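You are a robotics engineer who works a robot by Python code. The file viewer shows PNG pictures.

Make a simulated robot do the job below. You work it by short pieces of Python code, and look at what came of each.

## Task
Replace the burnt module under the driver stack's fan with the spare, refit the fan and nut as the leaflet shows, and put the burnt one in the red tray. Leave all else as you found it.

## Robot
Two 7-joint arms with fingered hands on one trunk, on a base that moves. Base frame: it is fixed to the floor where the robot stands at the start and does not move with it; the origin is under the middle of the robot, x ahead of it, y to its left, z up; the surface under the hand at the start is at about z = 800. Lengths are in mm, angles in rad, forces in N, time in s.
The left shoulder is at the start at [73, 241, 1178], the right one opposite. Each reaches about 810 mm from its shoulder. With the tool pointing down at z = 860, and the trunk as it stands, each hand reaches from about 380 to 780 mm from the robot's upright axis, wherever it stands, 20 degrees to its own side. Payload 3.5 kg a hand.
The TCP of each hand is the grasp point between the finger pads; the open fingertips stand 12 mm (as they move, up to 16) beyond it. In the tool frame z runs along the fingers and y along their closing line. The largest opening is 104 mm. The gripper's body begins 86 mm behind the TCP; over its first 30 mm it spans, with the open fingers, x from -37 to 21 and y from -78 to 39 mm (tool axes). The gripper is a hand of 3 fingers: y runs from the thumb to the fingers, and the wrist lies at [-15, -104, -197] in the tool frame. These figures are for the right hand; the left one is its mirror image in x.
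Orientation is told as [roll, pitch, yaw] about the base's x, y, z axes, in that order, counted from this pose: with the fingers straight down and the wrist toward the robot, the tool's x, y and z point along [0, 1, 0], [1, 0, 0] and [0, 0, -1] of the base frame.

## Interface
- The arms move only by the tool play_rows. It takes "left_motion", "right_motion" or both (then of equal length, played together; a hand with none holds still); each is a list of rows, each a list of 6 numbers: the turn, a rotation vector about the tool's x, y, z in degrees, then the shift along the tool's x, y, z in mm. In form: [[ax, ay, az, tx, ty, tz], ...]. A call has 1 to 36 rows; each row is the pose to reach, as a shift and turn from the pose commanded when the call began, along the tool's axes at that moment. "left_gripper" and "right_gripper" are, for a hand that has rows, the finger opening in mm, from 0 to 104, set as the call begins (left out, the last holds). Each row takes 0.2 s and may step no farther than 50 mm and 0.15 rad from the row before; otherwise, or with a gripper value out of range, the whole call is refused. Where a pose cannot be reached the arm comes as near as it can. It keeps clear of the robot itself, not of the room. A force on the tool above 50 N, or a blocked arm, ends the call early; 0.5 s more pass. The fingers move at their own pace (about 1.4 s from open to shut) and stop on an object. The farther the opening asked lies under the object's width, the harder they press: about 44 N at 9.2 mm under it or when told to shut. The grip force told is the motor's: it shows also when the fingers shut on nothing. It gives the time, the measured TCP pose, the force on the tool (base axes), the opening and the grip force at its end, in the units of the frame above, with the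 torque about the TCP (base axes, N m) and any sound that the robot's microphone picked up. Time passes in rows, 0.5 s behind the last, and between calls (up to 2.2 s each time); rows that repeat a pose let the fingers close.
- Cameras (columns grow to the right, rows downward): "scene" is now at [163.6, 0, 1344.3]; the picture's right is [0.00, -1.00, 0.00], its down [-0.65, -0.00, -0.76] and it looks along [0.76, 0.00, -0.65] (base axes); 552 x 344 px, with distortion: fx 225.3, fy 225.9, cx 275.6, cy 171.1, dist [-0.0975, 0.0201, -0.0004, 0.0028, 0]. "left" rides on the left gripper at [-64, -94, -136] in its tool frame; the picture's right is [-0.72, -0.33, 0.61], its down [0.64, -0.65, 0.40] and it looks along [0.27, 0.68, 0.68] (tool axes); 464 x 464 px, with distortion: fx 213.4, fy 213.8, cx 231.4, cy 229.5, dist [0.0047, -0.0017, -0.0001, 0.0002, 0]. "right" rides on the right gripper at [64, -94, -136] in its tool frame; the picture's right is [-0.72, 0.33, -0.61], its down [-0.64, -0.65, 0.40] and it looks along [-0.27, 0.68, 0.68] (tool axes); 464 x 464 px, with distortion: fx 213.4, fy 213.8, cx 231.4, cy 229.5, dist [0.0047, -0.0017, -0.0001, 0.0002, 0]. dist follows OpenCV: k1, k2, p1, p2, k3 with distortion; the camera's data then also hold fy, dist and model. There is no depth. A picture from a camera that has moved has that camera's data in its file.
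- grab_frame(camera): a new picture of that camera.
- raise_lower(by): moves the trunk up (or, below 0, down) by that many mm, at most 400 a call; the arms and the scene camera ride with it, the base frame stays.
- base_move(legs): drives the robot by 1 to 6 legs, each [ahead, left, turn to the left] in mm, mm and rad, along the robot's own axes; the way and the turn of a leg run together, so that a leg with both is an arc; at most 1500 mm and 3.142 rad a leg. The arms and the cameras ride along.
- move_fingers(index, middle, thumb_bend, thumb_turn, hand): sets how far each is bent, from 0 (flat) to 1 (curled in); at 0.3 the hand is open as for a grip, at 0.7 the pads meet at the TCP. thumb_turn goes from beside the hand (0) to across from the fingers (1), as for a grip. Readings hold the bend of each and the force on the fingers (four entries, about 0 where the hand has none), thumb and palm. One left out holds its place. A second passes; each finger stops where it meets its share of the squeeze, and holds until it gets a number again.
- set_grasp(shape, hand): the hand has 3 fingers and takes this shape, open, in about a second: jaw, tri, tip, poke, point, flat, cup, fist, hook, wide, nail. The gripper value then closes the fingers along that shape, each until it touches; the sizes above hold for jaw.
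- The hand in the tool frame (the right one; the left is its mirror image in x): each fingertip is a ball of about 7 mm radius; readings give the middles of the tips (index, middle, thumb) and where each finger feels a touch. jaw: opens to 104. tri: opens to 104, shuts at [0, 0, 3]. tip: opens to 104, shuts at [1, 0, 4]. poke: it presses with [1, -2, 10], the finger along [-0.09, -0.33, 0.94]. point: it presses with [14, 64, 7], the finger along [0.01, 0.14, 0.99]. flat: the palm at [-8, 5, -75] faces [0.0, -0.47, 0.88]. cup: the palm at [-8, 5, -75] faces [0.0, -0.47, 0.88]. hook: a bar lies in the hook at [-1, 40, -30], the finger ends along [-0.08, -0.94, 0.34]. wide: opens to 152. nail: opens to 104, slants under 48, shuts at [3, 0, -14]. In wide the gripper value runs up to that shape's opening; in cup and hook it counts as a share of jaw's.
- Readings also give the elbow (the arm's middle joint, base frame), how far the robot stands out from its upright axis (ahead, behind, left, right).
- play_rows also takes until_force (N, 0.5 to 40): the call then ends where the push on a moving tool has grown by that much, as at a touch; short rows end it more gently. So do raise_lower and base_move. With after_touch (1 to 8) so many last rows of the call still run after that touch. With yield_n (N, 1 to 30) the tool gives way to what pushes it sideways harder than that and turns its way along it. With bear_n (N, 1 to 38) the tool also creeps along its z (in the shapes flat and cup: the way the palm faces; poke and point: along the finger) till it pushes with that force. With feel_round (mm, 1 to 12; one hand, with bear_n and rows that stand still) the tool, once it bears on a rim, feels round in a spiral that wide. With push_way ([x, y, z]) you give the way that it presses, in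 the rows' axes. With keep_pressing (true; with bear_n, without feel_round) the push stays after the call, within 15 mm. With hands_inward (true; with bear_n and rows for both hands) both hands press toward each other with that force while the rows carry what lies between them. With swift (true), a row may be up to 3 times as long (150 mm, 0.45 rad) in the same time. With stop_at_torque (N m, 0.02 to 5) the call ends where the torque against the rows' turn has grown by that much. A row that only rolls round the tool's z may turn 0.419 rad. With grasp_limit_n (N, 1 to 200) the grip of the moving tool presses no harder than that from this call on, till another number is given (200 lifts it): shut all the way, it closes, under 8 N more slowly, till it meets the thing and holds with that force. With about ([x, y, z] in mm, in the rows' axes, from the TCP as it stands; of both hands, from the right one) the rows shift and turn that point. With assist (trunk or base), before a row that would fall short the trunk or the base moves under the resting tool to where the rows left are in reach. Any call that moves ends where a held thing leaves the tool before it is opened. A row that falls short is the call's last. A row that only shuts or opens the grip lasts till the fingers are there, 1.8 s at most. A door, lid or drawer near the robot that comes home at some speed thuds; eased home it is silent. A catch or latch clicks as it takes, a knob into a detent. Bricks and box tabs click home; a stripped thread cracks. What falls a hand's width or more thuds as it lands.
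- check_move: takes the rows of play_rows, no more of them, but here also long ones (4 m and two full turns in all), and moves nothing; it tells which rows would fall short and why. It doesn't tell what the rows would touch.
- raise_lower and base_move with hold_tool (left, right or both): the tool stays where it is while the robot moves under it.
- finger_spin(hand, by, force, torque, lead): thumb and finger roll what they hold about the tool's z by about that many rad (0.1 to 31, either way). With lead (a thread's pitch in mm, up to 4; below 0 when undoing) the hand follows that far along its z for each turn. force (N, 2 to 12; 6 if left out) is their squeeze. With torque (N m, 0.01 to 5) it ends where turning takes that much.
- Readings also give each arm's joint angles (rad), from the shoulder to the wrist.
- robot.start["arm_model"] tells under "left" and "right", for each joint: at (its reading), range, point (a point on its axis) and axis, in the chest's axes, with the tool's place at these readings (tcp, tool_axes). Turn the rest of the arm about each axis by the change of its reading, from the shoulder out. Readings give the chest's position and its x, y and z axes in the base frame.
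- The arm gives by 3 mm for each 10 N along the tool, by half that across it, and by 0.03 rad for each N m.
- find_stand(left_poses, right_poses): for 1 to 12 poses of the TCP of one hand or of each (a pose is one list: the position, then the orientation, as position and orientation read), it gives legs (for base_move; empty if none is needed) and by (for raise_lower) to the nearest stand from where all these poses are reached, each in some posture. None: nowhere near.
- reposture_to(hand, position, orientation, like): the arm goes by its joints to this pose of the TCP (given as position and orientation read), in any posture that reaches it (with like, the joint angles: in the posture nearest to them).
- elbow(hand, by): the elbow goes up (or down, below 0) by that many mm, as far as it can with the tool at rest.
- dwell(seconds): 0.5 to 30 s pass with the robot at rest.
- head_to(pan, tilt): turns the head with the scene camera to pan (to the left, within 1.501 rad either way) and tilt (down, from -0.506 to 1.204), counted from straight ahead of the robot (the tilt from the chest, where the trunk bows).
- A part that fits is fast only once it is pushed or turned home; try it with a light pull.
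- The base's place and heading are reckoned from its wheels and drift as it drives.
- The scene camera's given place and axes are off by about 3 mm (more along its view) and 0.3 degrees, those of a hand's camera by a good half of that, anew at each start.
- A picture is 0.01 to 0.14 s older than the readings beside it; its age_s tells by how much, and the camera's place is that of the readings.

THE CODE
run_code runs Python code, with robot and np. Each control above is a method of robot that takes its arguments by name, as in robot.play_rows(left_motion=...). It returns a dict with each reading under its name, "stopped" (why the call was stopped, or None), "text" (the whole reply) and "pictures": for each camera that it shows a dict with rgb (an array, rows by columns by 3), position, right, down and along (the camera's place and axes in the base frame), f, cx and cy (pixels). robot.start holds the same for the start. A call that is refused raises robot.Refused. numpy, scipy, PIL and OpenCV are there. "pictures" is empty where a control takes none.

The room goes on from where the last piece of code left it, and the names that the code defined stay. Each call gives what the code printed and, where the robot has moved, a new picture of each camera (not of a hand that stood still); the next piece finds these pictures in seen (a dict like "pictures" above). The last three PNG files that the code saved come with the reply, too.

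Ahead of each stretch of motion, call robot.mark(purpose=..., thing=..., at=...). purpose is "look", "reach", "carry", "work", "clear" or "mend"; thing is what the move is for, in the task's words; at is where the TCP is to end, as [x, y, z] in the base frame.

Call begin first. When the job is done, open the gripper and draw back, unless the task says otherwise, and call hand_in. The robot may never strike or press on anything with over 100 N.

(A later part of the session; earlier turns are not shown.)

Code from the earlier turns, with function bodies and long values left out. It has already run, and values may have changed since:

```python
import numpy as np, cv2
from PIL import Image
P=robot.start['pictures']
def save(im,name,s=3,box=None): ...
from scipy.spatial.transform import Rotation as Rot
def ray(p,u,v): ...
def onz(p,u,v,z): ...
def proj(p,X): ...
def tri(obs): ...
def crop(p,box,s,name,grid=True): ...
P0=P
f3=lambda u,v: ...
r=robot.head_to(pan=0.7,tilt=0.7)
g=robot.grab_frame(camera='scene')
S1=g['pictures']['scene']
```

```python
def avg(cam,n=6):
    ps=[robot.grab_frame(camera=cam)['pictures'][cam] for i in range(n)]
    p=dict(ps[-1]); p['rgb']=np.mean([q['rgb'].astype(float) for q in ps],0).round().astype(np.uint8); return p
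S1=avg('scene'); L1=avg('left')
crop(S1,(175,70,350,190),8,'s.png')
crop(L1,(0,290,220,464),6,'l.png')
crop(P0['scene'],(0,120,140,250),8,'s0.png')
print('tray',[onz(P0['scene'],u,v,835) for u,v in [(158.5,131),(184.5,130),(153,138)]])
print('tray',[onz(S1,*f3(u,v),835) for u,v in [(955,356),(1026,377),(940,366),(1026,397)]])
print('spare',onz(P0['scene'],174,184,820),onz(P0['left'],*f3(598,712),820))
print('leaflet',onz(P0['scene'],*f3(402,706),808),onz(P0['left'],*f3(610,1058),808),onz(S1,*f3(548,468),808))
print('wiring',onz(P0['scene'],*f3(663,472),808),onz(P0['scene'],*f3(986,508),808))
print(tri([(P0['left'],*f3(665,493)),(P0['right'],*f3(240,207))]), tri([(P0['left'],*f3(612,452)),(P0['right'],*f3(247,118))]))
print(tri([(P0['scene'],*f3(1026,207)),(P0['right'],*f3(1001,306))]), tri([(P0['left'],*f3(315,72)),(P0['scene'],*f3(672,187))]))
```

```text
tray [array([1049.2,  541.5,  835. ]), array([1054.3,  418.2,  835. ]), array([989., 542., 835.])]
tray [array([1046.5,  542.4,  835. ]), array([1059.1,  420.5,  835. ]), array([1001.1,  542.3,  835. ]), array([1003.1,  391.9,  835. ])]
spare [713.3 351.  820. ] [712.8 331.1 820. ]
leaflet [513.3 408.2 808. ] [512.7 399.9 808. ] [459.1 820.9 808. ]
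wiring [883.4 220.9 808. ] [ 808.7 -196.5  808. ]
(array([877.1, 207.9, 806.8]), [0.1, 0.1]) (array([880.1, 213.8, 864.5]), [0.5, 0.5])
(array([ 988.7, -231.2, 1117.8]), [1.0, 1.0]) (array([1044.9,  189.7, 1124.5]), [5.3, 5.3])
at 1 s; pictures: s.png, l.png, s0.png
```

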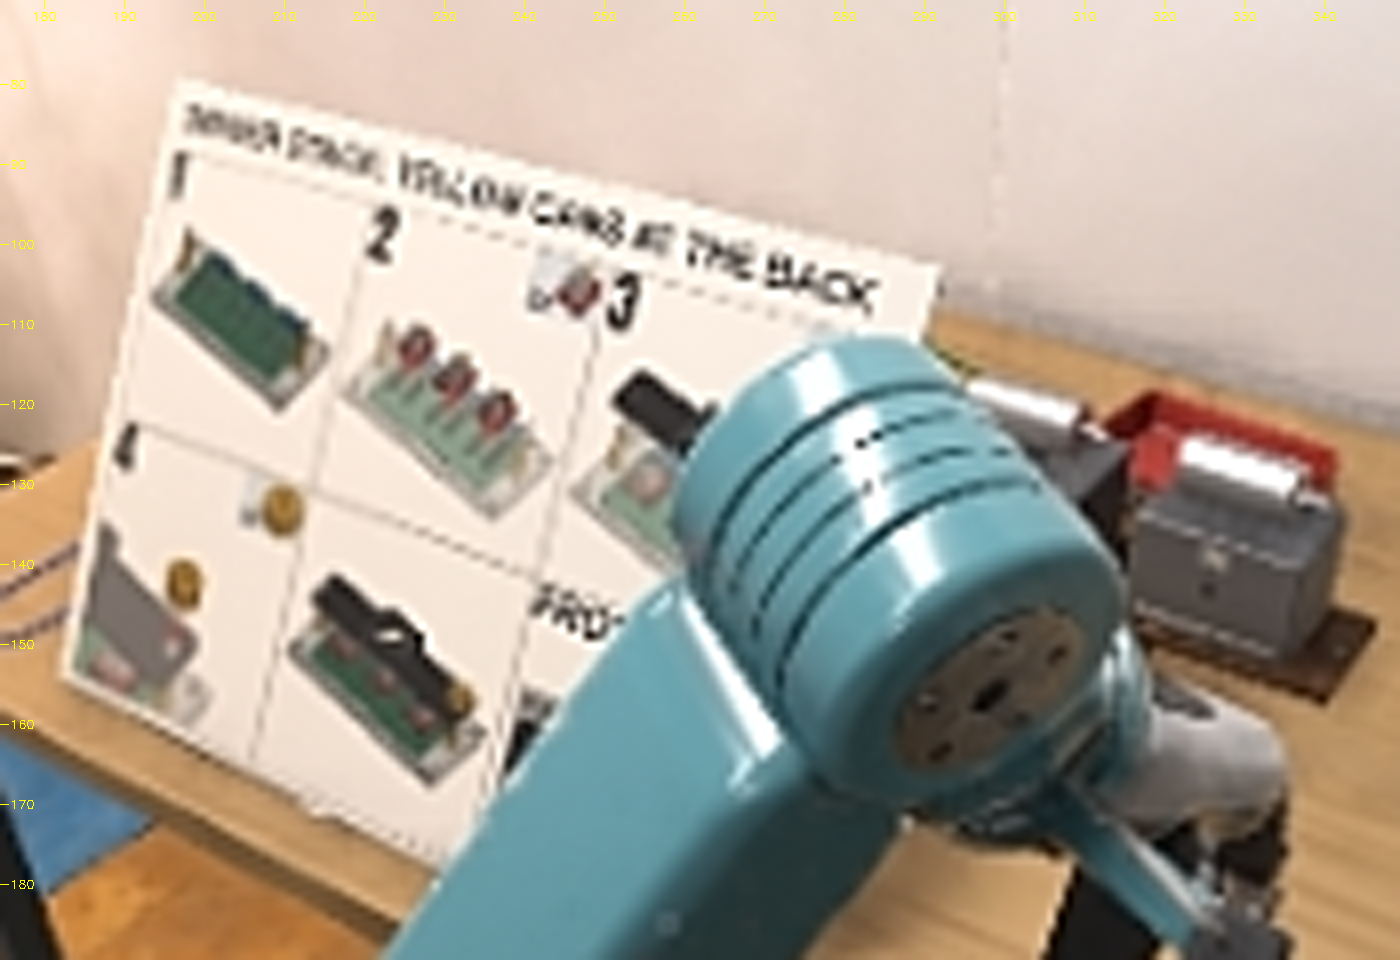

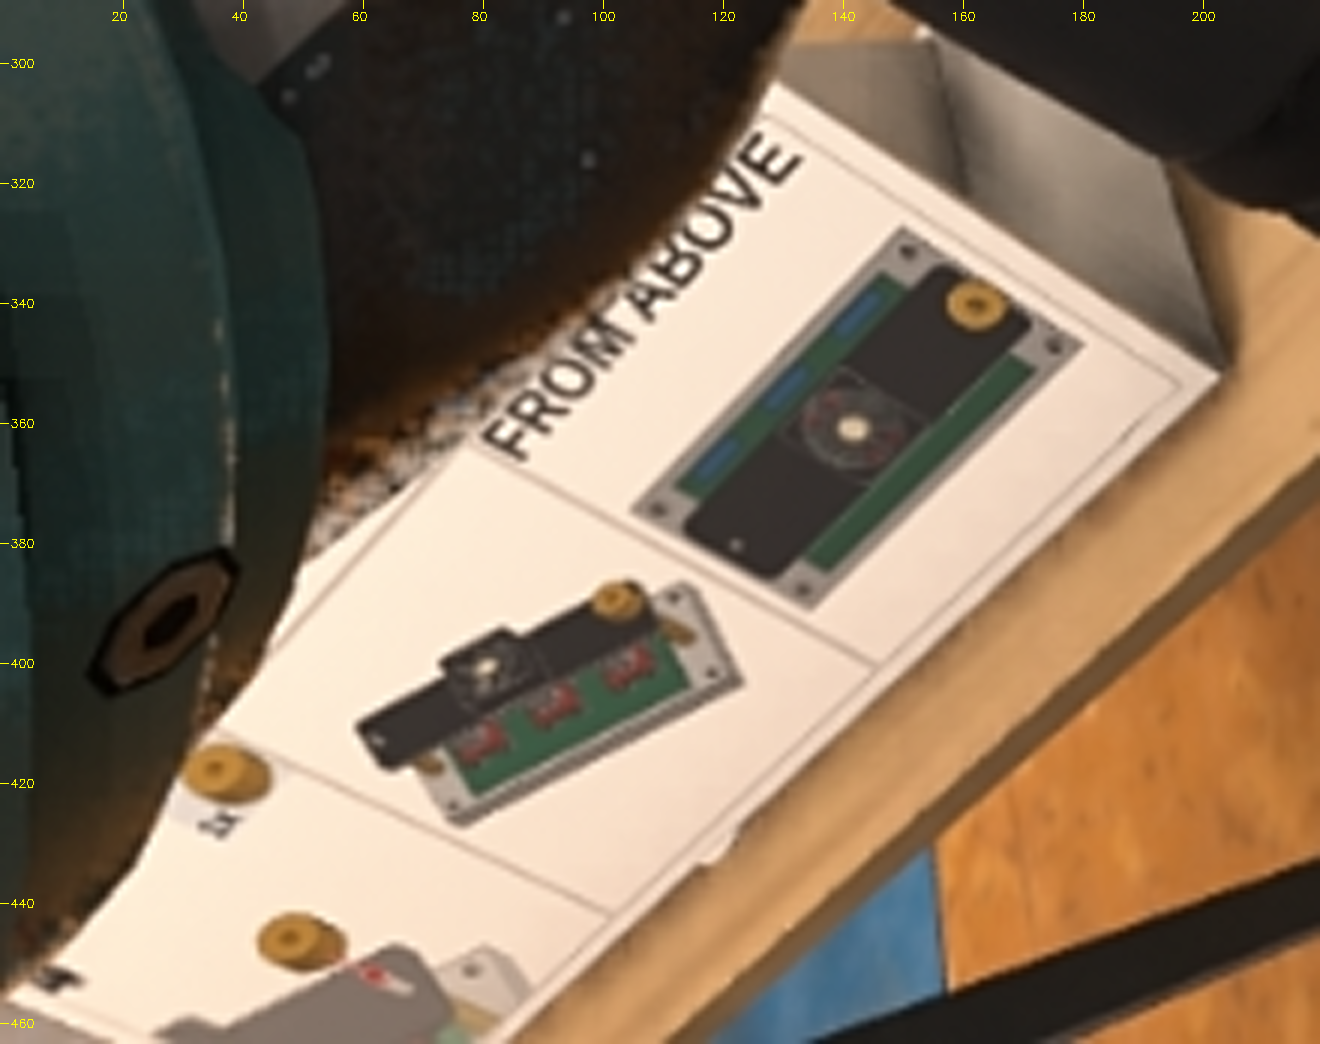

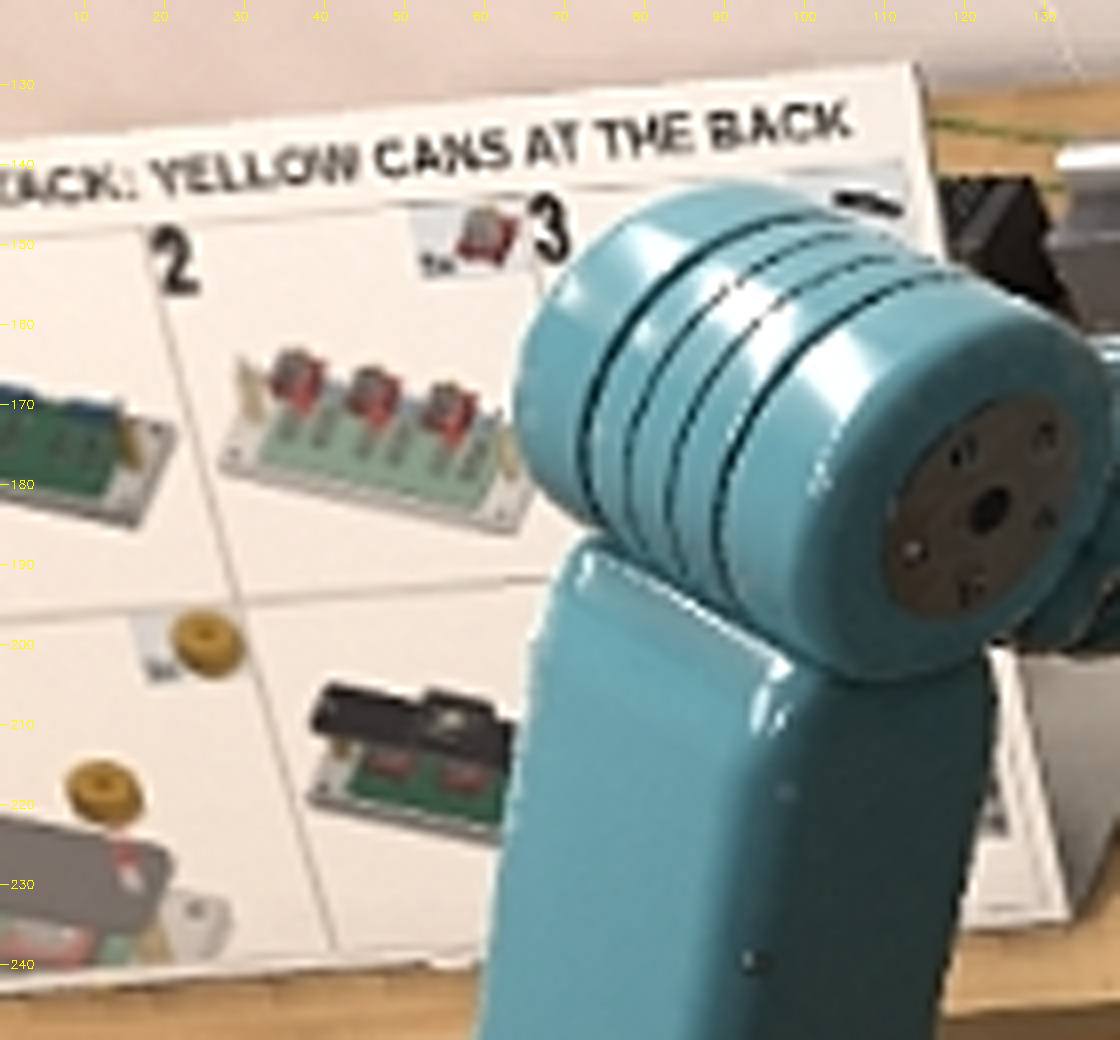

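```python
R0=np.array([[0,1,0],[1,0,0],[0,0,-1.]]).T
def Rof(o): return Rot.from_euler('xyz',o).as_matrix()@R0
ST=dict(r)
def upd(x):
    global ST
    if 'left_position' in x: ST=dict(x)
    return x
def pose(h): return np.array(ST[h+'_position'],float),Rof(ST[h+'_orientation'])
def rel(p0,R0_,p,R):
    return list(np.degrees(Rot.from_matrix(R0_.T@R).as_rotvec()))+list(R0_.T@(np.array(p,float)-p0))
def path(h,wps,step=35,astep=0.11,n=None,start=None,ease=True):
    """wps: list of (pos, orientation); smooth polyline -> rows"""
    p0,Ra=start if start is not None else pose(h)
    ps=[p0]+[np.array(w[0],float) for w in wps]; Rs=[Ra]+[Rof(w[1]) for w in wps]
    c=[0]
    for i in range(1,len(ps)):
        c.append(c[-1]+max(np.linalg.norm(ps[i]-ps[i-1])/step,Rot.from_matrix(Rs[i-1].T@Rs[i]).magnitude()/astep,1e-6))
    N=n or max(1,int(np.ceil(c[-1]*(1.25 if ease else 1))))
    rows=[]
    for k in range(1,N+1):
        t=k/N
        if ease: t=0.65*t+0.35*(3*t*t-2*t**3)
        s=t*c[-1]; i=min(max(int(np.searchsorted(c,s-1e-9)),1),len(c)-1); a=(s-c[i-1])/(c[i]-c[i-1])
        p=ps[i-1]+(ps[i]-ps[i-1])*a
        R=Rs[i-1]@Rot.from_rotvec(Rot.from_matrix(Rs[i-1].T@Rs[i]).as_rotvec()*a).as_matrix()
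        rows.append([float(x) for x in rel(p0,Ra,p,R)])
    return rows
def show(x,hs=('left','right')):
    print('stopped:',x.get('stopped'),'clock',x.get('clock'))
    for h in hs:
        print(h,x[h+'_position'],x[h+'_orientation'],'F',x[h+'_force'],'M',x[h+'_moment'],'w',x[h+'_grip_width'],'g',x[h+'_grasp_force'],'ff',x[h+'_finger forces'])
        print('   tips',x[h+'_fingertips'])
    known=('left_','right_','clock','trunk','robot x','stands','chest','head')
    for l in x['text'].split('\n'):
        if not l.startswith(known): print('  >',l)
for u,v in [(0,770),(400,735),(800,702),(1130,672)]: print('edge',onz(P0['scene'],*f3(u,v),807))
print('t2',onz(P0['scene'],*f3(1130,677),807),onz(P0['scene'],*f3(1335,1030),807))
print('leg',onz(P0['scene'],*f3(810,948),0),onz(P0['scene'],*f3(1020,962),0), onz(S1,*f3(995,1005),0))
print('lead',onz(P0['scene'],*f3(1083,550),810),onz(P0['scene'],*f3(1098,581),810))
print(robot.check_move(right_motion=path('right',[([708,-89,925],[0,0,0.12]),([708,-89,872],[0,0,0.12])]))['text'])
print(robot.check_move(left_motion=path('left',[([698,2,900],[0,0,0.12]),([698,2,835],[0,0,0.12])]))['text'])
print(robot.check_move(left_motion=path('left',[([713,340,900],[0,0,0.12]),([713,340,825],[0,0,0.12])]))['text'])
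print(robot.find_stand(left_poses=[[1020,480,840,0,0,0.3]]))
```

```text
edge [429.1 774.5 807. ]
edge [482.7 396.2 807. ]
edge [527.6  26.3 807. ]
edge [ 559.  -295.8  807. ]
t2 [ 553.  -293.9  807. ] [ 256.  -343.4  807. ]
leg [549.6  33.7   0. ] [ 523.  -339.2    0. ] [553.1  28.    0. ]
lead [ 730.1 -296.3  810. ] [ 680.1 -299.   810. ]
every row is in reach
right fingertips at the last pose, as now bent (base frame): [[765.0, -75.0, 869.0], [768.0, -92.0, 868.0], [650.0, -95.0, 870.0]]
left hand would fall short: row 14 (row 14: the arm is stretched; short by 19.0 mm and 0.0 rad; the last pose is in reach with the trunk moved by -100.0 mm; with assist the robot looks for a place from which the rows are in reach)
left fingertips at the last pose, as now bent (base frame): [[757.0, 3.0, 832.0], [756.0, 20.0, 831.0], [640.0, -5.0, 832.0]]
every row is in reach
left fingertips at the last pose, as now bent (base frame): [[771.0, 341.0, 822.0], [770.0, 358.0, 821.0], [654.0, 333.0, 823.0]]
{'stopped': None, 'text': 'legs: [[300.0, 150.0, 0.0], [0.0, 0.0, -0.262]]\nby: -100.0', 'legs': [[300.0, 150.0, 0.0], [0.0, 0.0, -0.262]], 'by': -100.0, 'pictures': {}}
at 1 s; pictures: scene
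```

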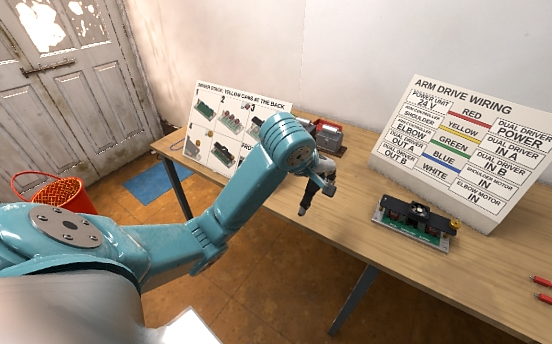

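```python
robot.mark(purpose="reach",thing="nut of the driver stack",at=[634,-191,1048])
x=upd(robot.base_move(legs=[[100,0,0]])); show(x); print(x['robot x, y, heading'],x['stands out'])
x=upd(robot.head_to(pan=0.15,tilt=0.8))
S2=avg('scene');L2=avg('left');R2=avg('right')
save(S2['rgb'],'s.png',3);save(L2['rgb'],'l.png',2);save(R2['rgb'],'r.png',2)
```

```text
stopped: None clock 3.1
left [587.7, 213.2, 954.4] [-0.002, 0.0, -0.003] F [-1.4, 0.1, -0.1] M [-0.01, -0.01, -0.05] w 103.7 g 0.1 ff [0.1, 0.1, 0.0, 0.0, 0.0, 0.0]
   tips [[-6.2, 58.1, 3.3], [10.4, 59.3, 4.2], [0.1, -59.2, 1.9]]
right [632.7, -191.9, 1048.9] [0.0, 0.002, 0.001] F [1.1, -0.3, 0.2] M [-0.02, 0.02, 0.01] w 103.7 g 0.1 ff [0.0, 0.0, 0.0, 0.1, 0.0, 0.0]
   tips [[6.0, 57.9, 3.3], [-10.2, 59.0, 3.7], [0.7, -60.4, 1.4]]
[101.4, 2.4, -0.001] [610.0, 240.0, 393.0, 428.0]
at 4 s; pictures: scene, right, left, s.png, l.png, r.png
```

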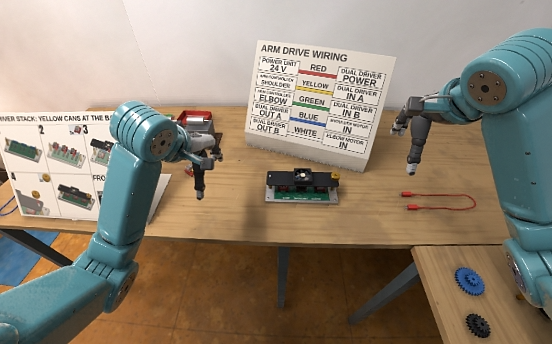

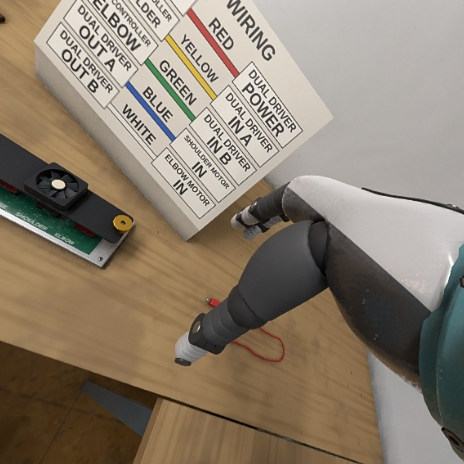

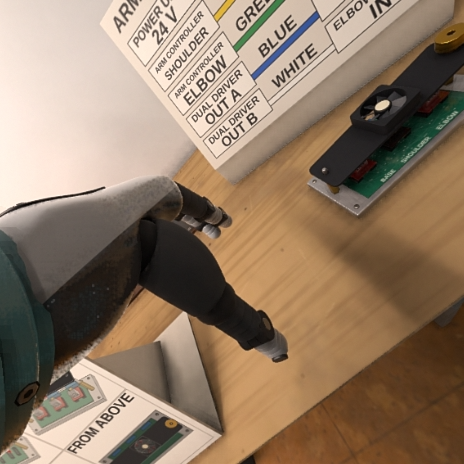

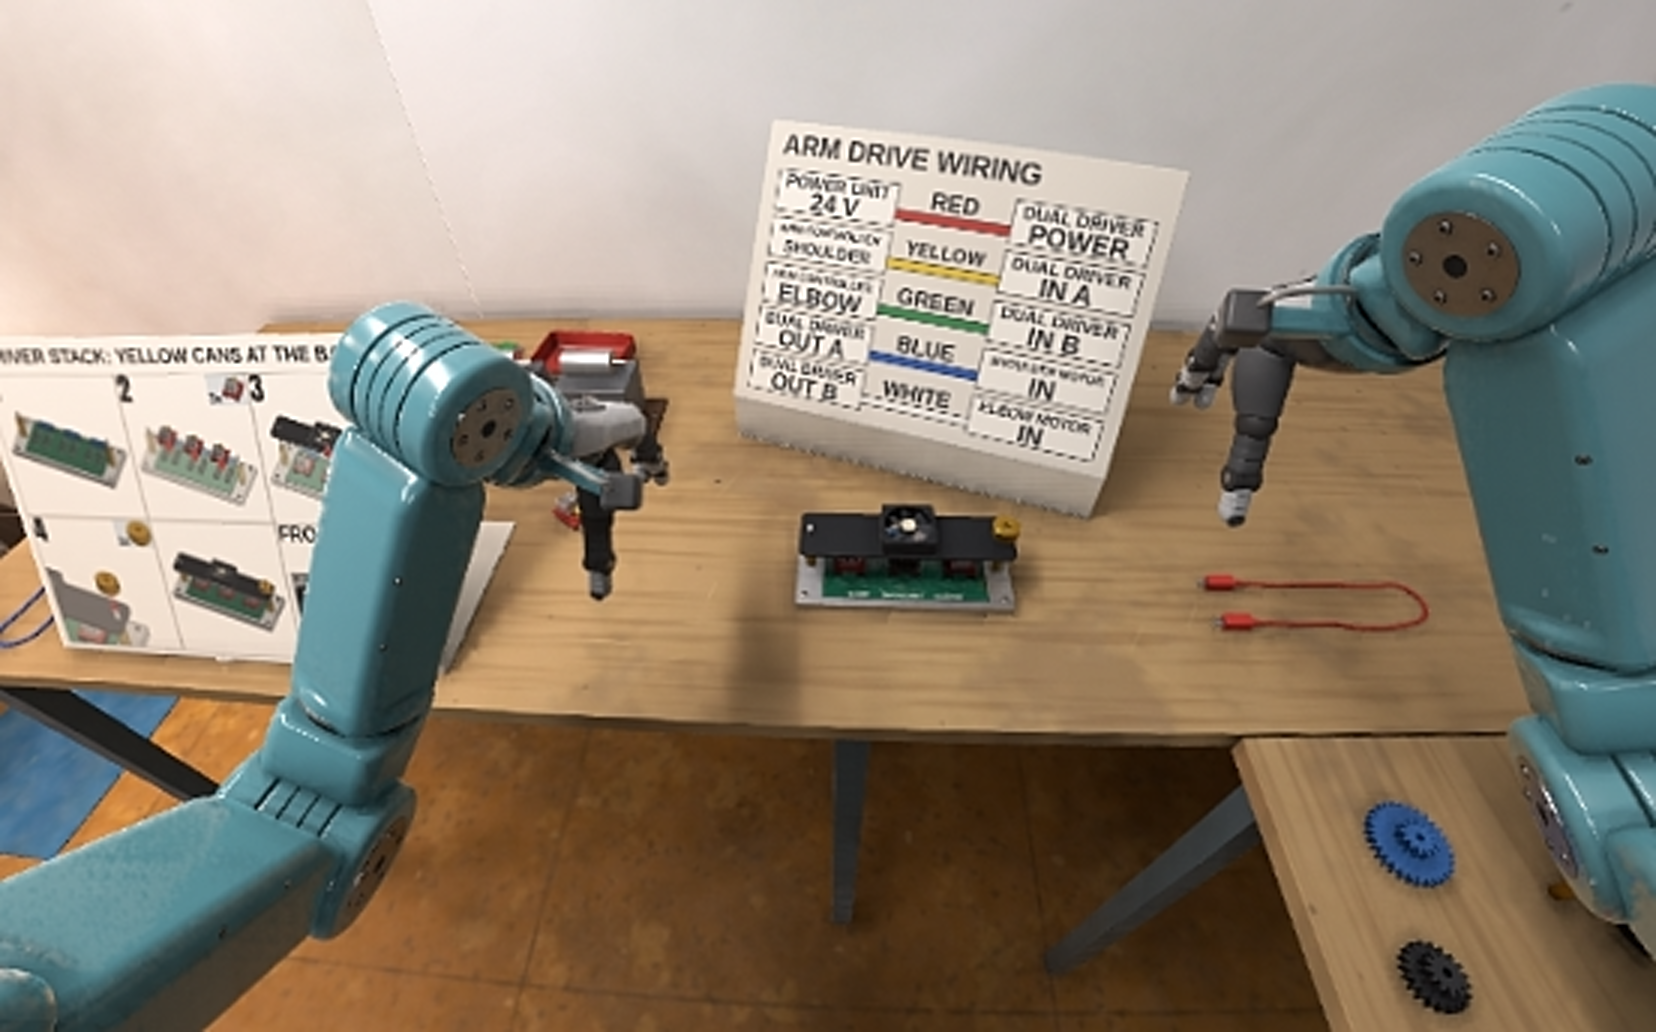

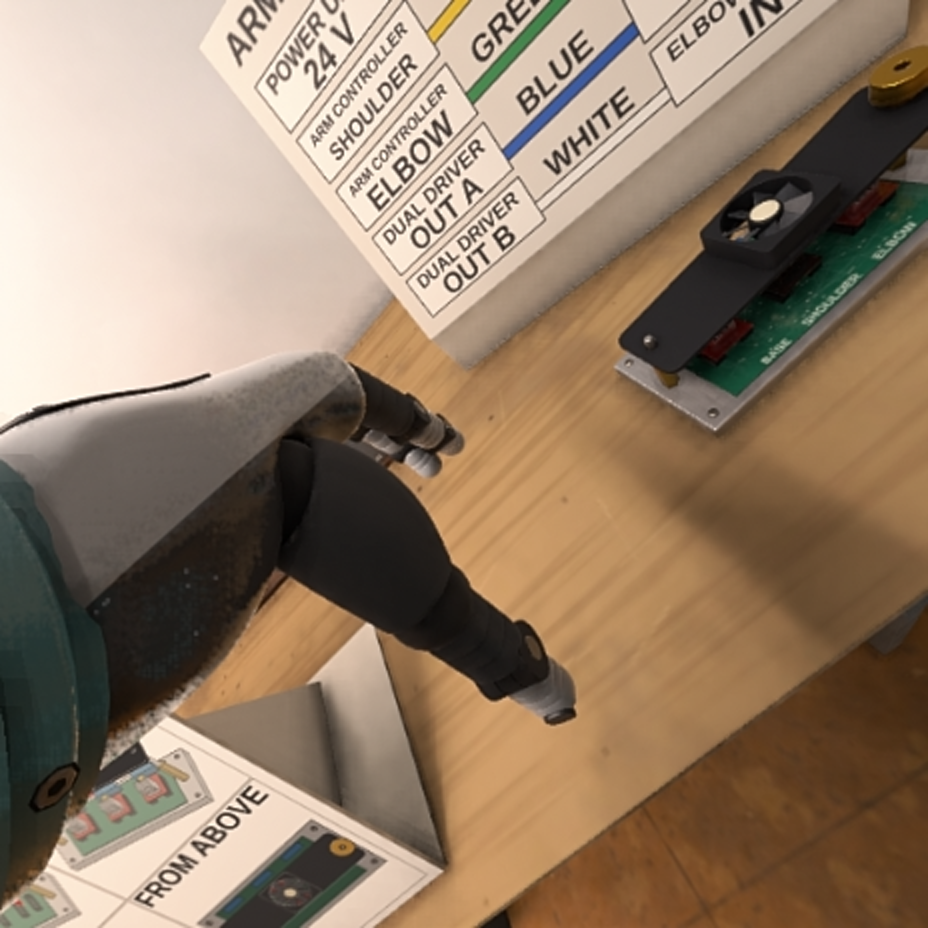

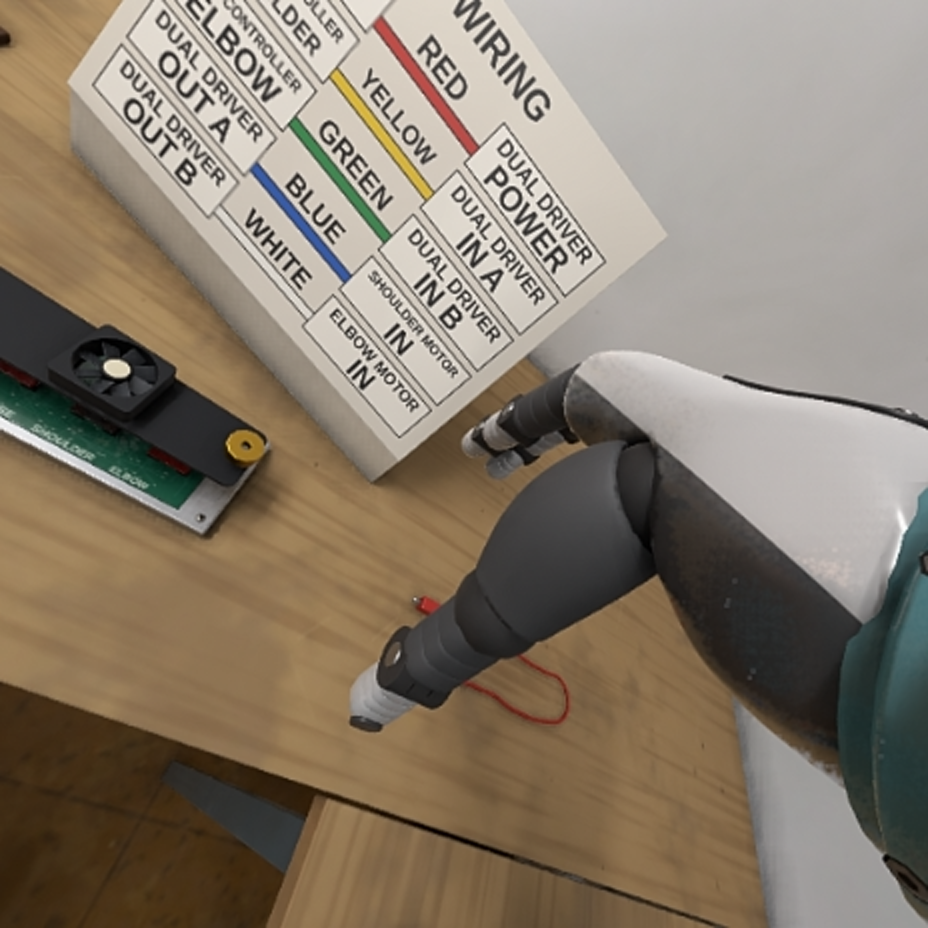

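```python
f2=lambda u,v:((u+.5)/2-.5,(v+.5)/2-.5)
print('nut',tri([(L2,*f2(903,66)),(R2,*f2(246,446))]),tri([(L2,*f2(903,66)),(R2,*f2(246,446)),(S2,*f3(1007,524))]))
print('fan',tri([(L2,*f2(764,212)),(R2,*f2(116,369))]))
print('pin',tri([(L2,*f2(650,340)),(S2,*f3(810,526))]))
print('spare',onz(S2,*f3(570,512),820))
crop(R2,(0,140,150,280),8,'r.png'); crop(L2,(300,10,464,225),6,'l.png'); crop(S2,(170,140,350,215),8,'s.png')
```

```text
nut (array([709.9, -92.1, 875.8]), [0.2, 0.2]) (array([710. , -90.5, 877.8]), [1.3, 2.2, 3.2])
fan (array([698.9,  -0.5, 873.2]), [0.5, 0.5])
pin (array([677.5,  92.8, 881.2]), [1.9, 1.9])
spare [717.5 366.  820. ]
at 4 s; pictures: r.png, l.png, s.png
```

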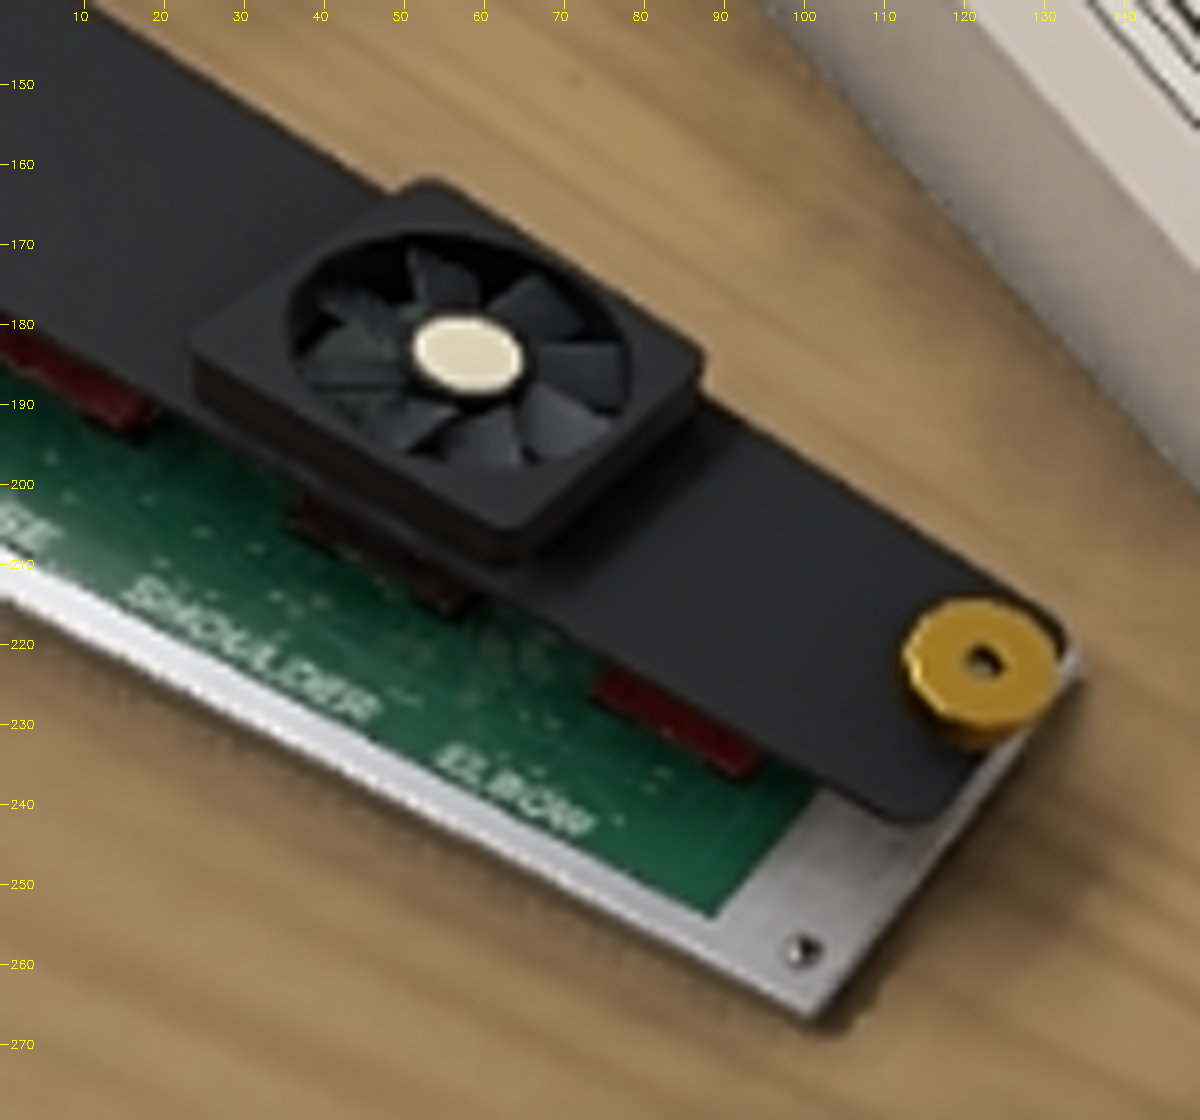

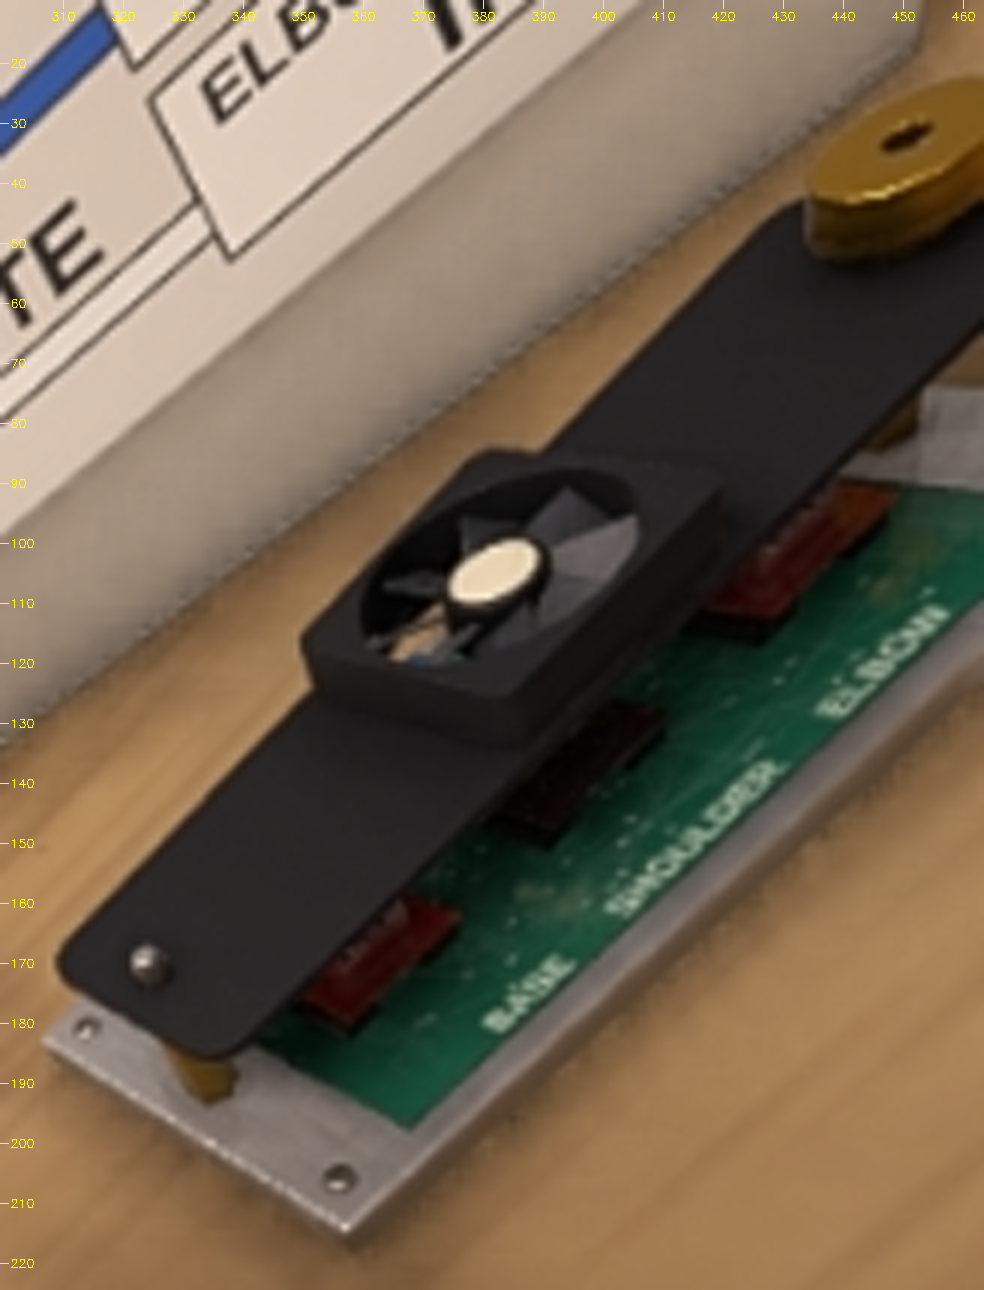

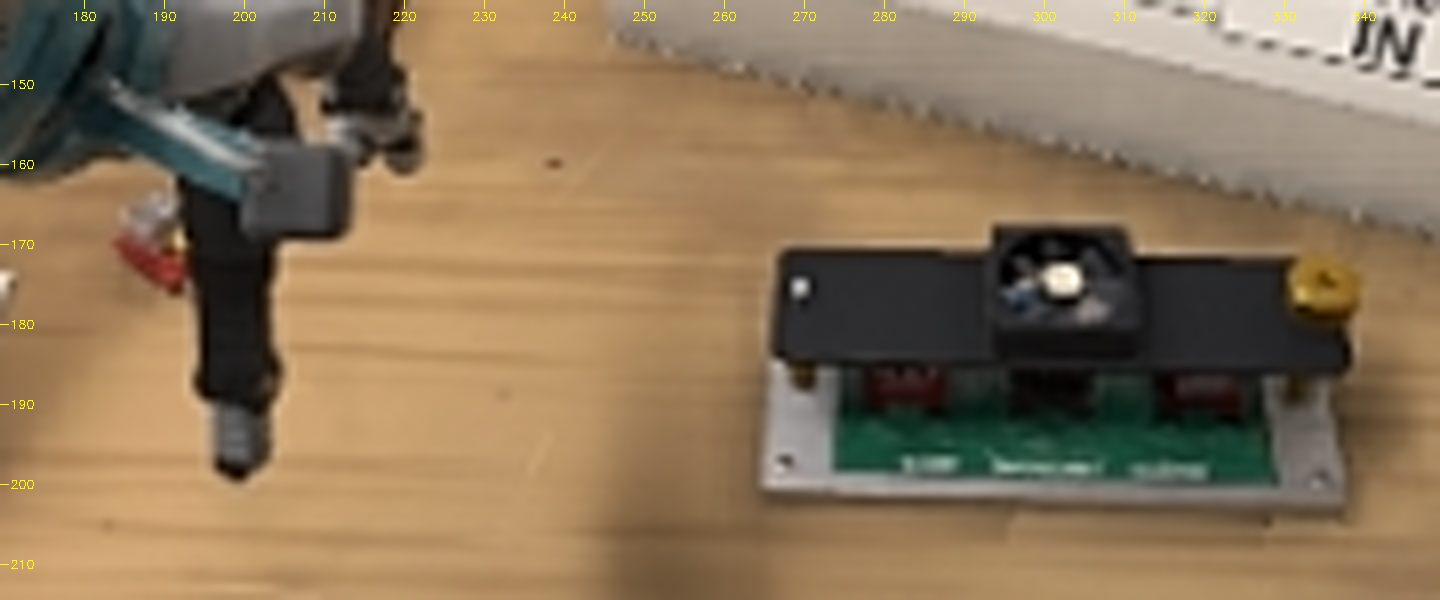

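```python
YAW=0.122
robot.mark(purpose="reach",thing="nut",at=[710,-92,905])
x=upd(robot.set_grasp(shape='tip',hand='right'))
x=upd(robot.play_rows(right_motion=path('right',[([700,-104,945],[0,0,YAW]),([710,-92,905],[0,0,YAW])]),right_gripper=46)); show(x,['right'])
print(x['right_joint angles'],x['right_elbow'],x['chest position'])
S3=avg('scene');L3=avg('left');R3=avg('right')
save(R3['rgb'],'r.png',3);crop(L3,(300,0,464,225),6,'l.png'); crop(S3,(240,110,400,215),8,'s.png')
```

```text
stopped: None clock 7.5
right [712.0, -90.2, 904.5] [-0.001, -0.002, 0.122] F [-0.4, -0.4, 0.2] M [-0.02, -0.01, -0.01] w 44.0 g 0.0 ff [0.1, 0.0, 0.0, 0.0, 0.1, 0.0]
   tips [[0.0, 30.1, 4.5], [-8.9, -4.1, -46.5], [-0.5, -31.5, 3.2]]
  > right joints allow a turn about the tool's z of: [1.571, -1.571]
[1.049, 0.265, -0.81, 1.524, 0.421, -1.47, 0.654] [420.8, -298.5, 1007.5] [153.8, -1.0, 1180.7]
at 7 s; pictures: scene, right, r.png, l.png, s.png
```

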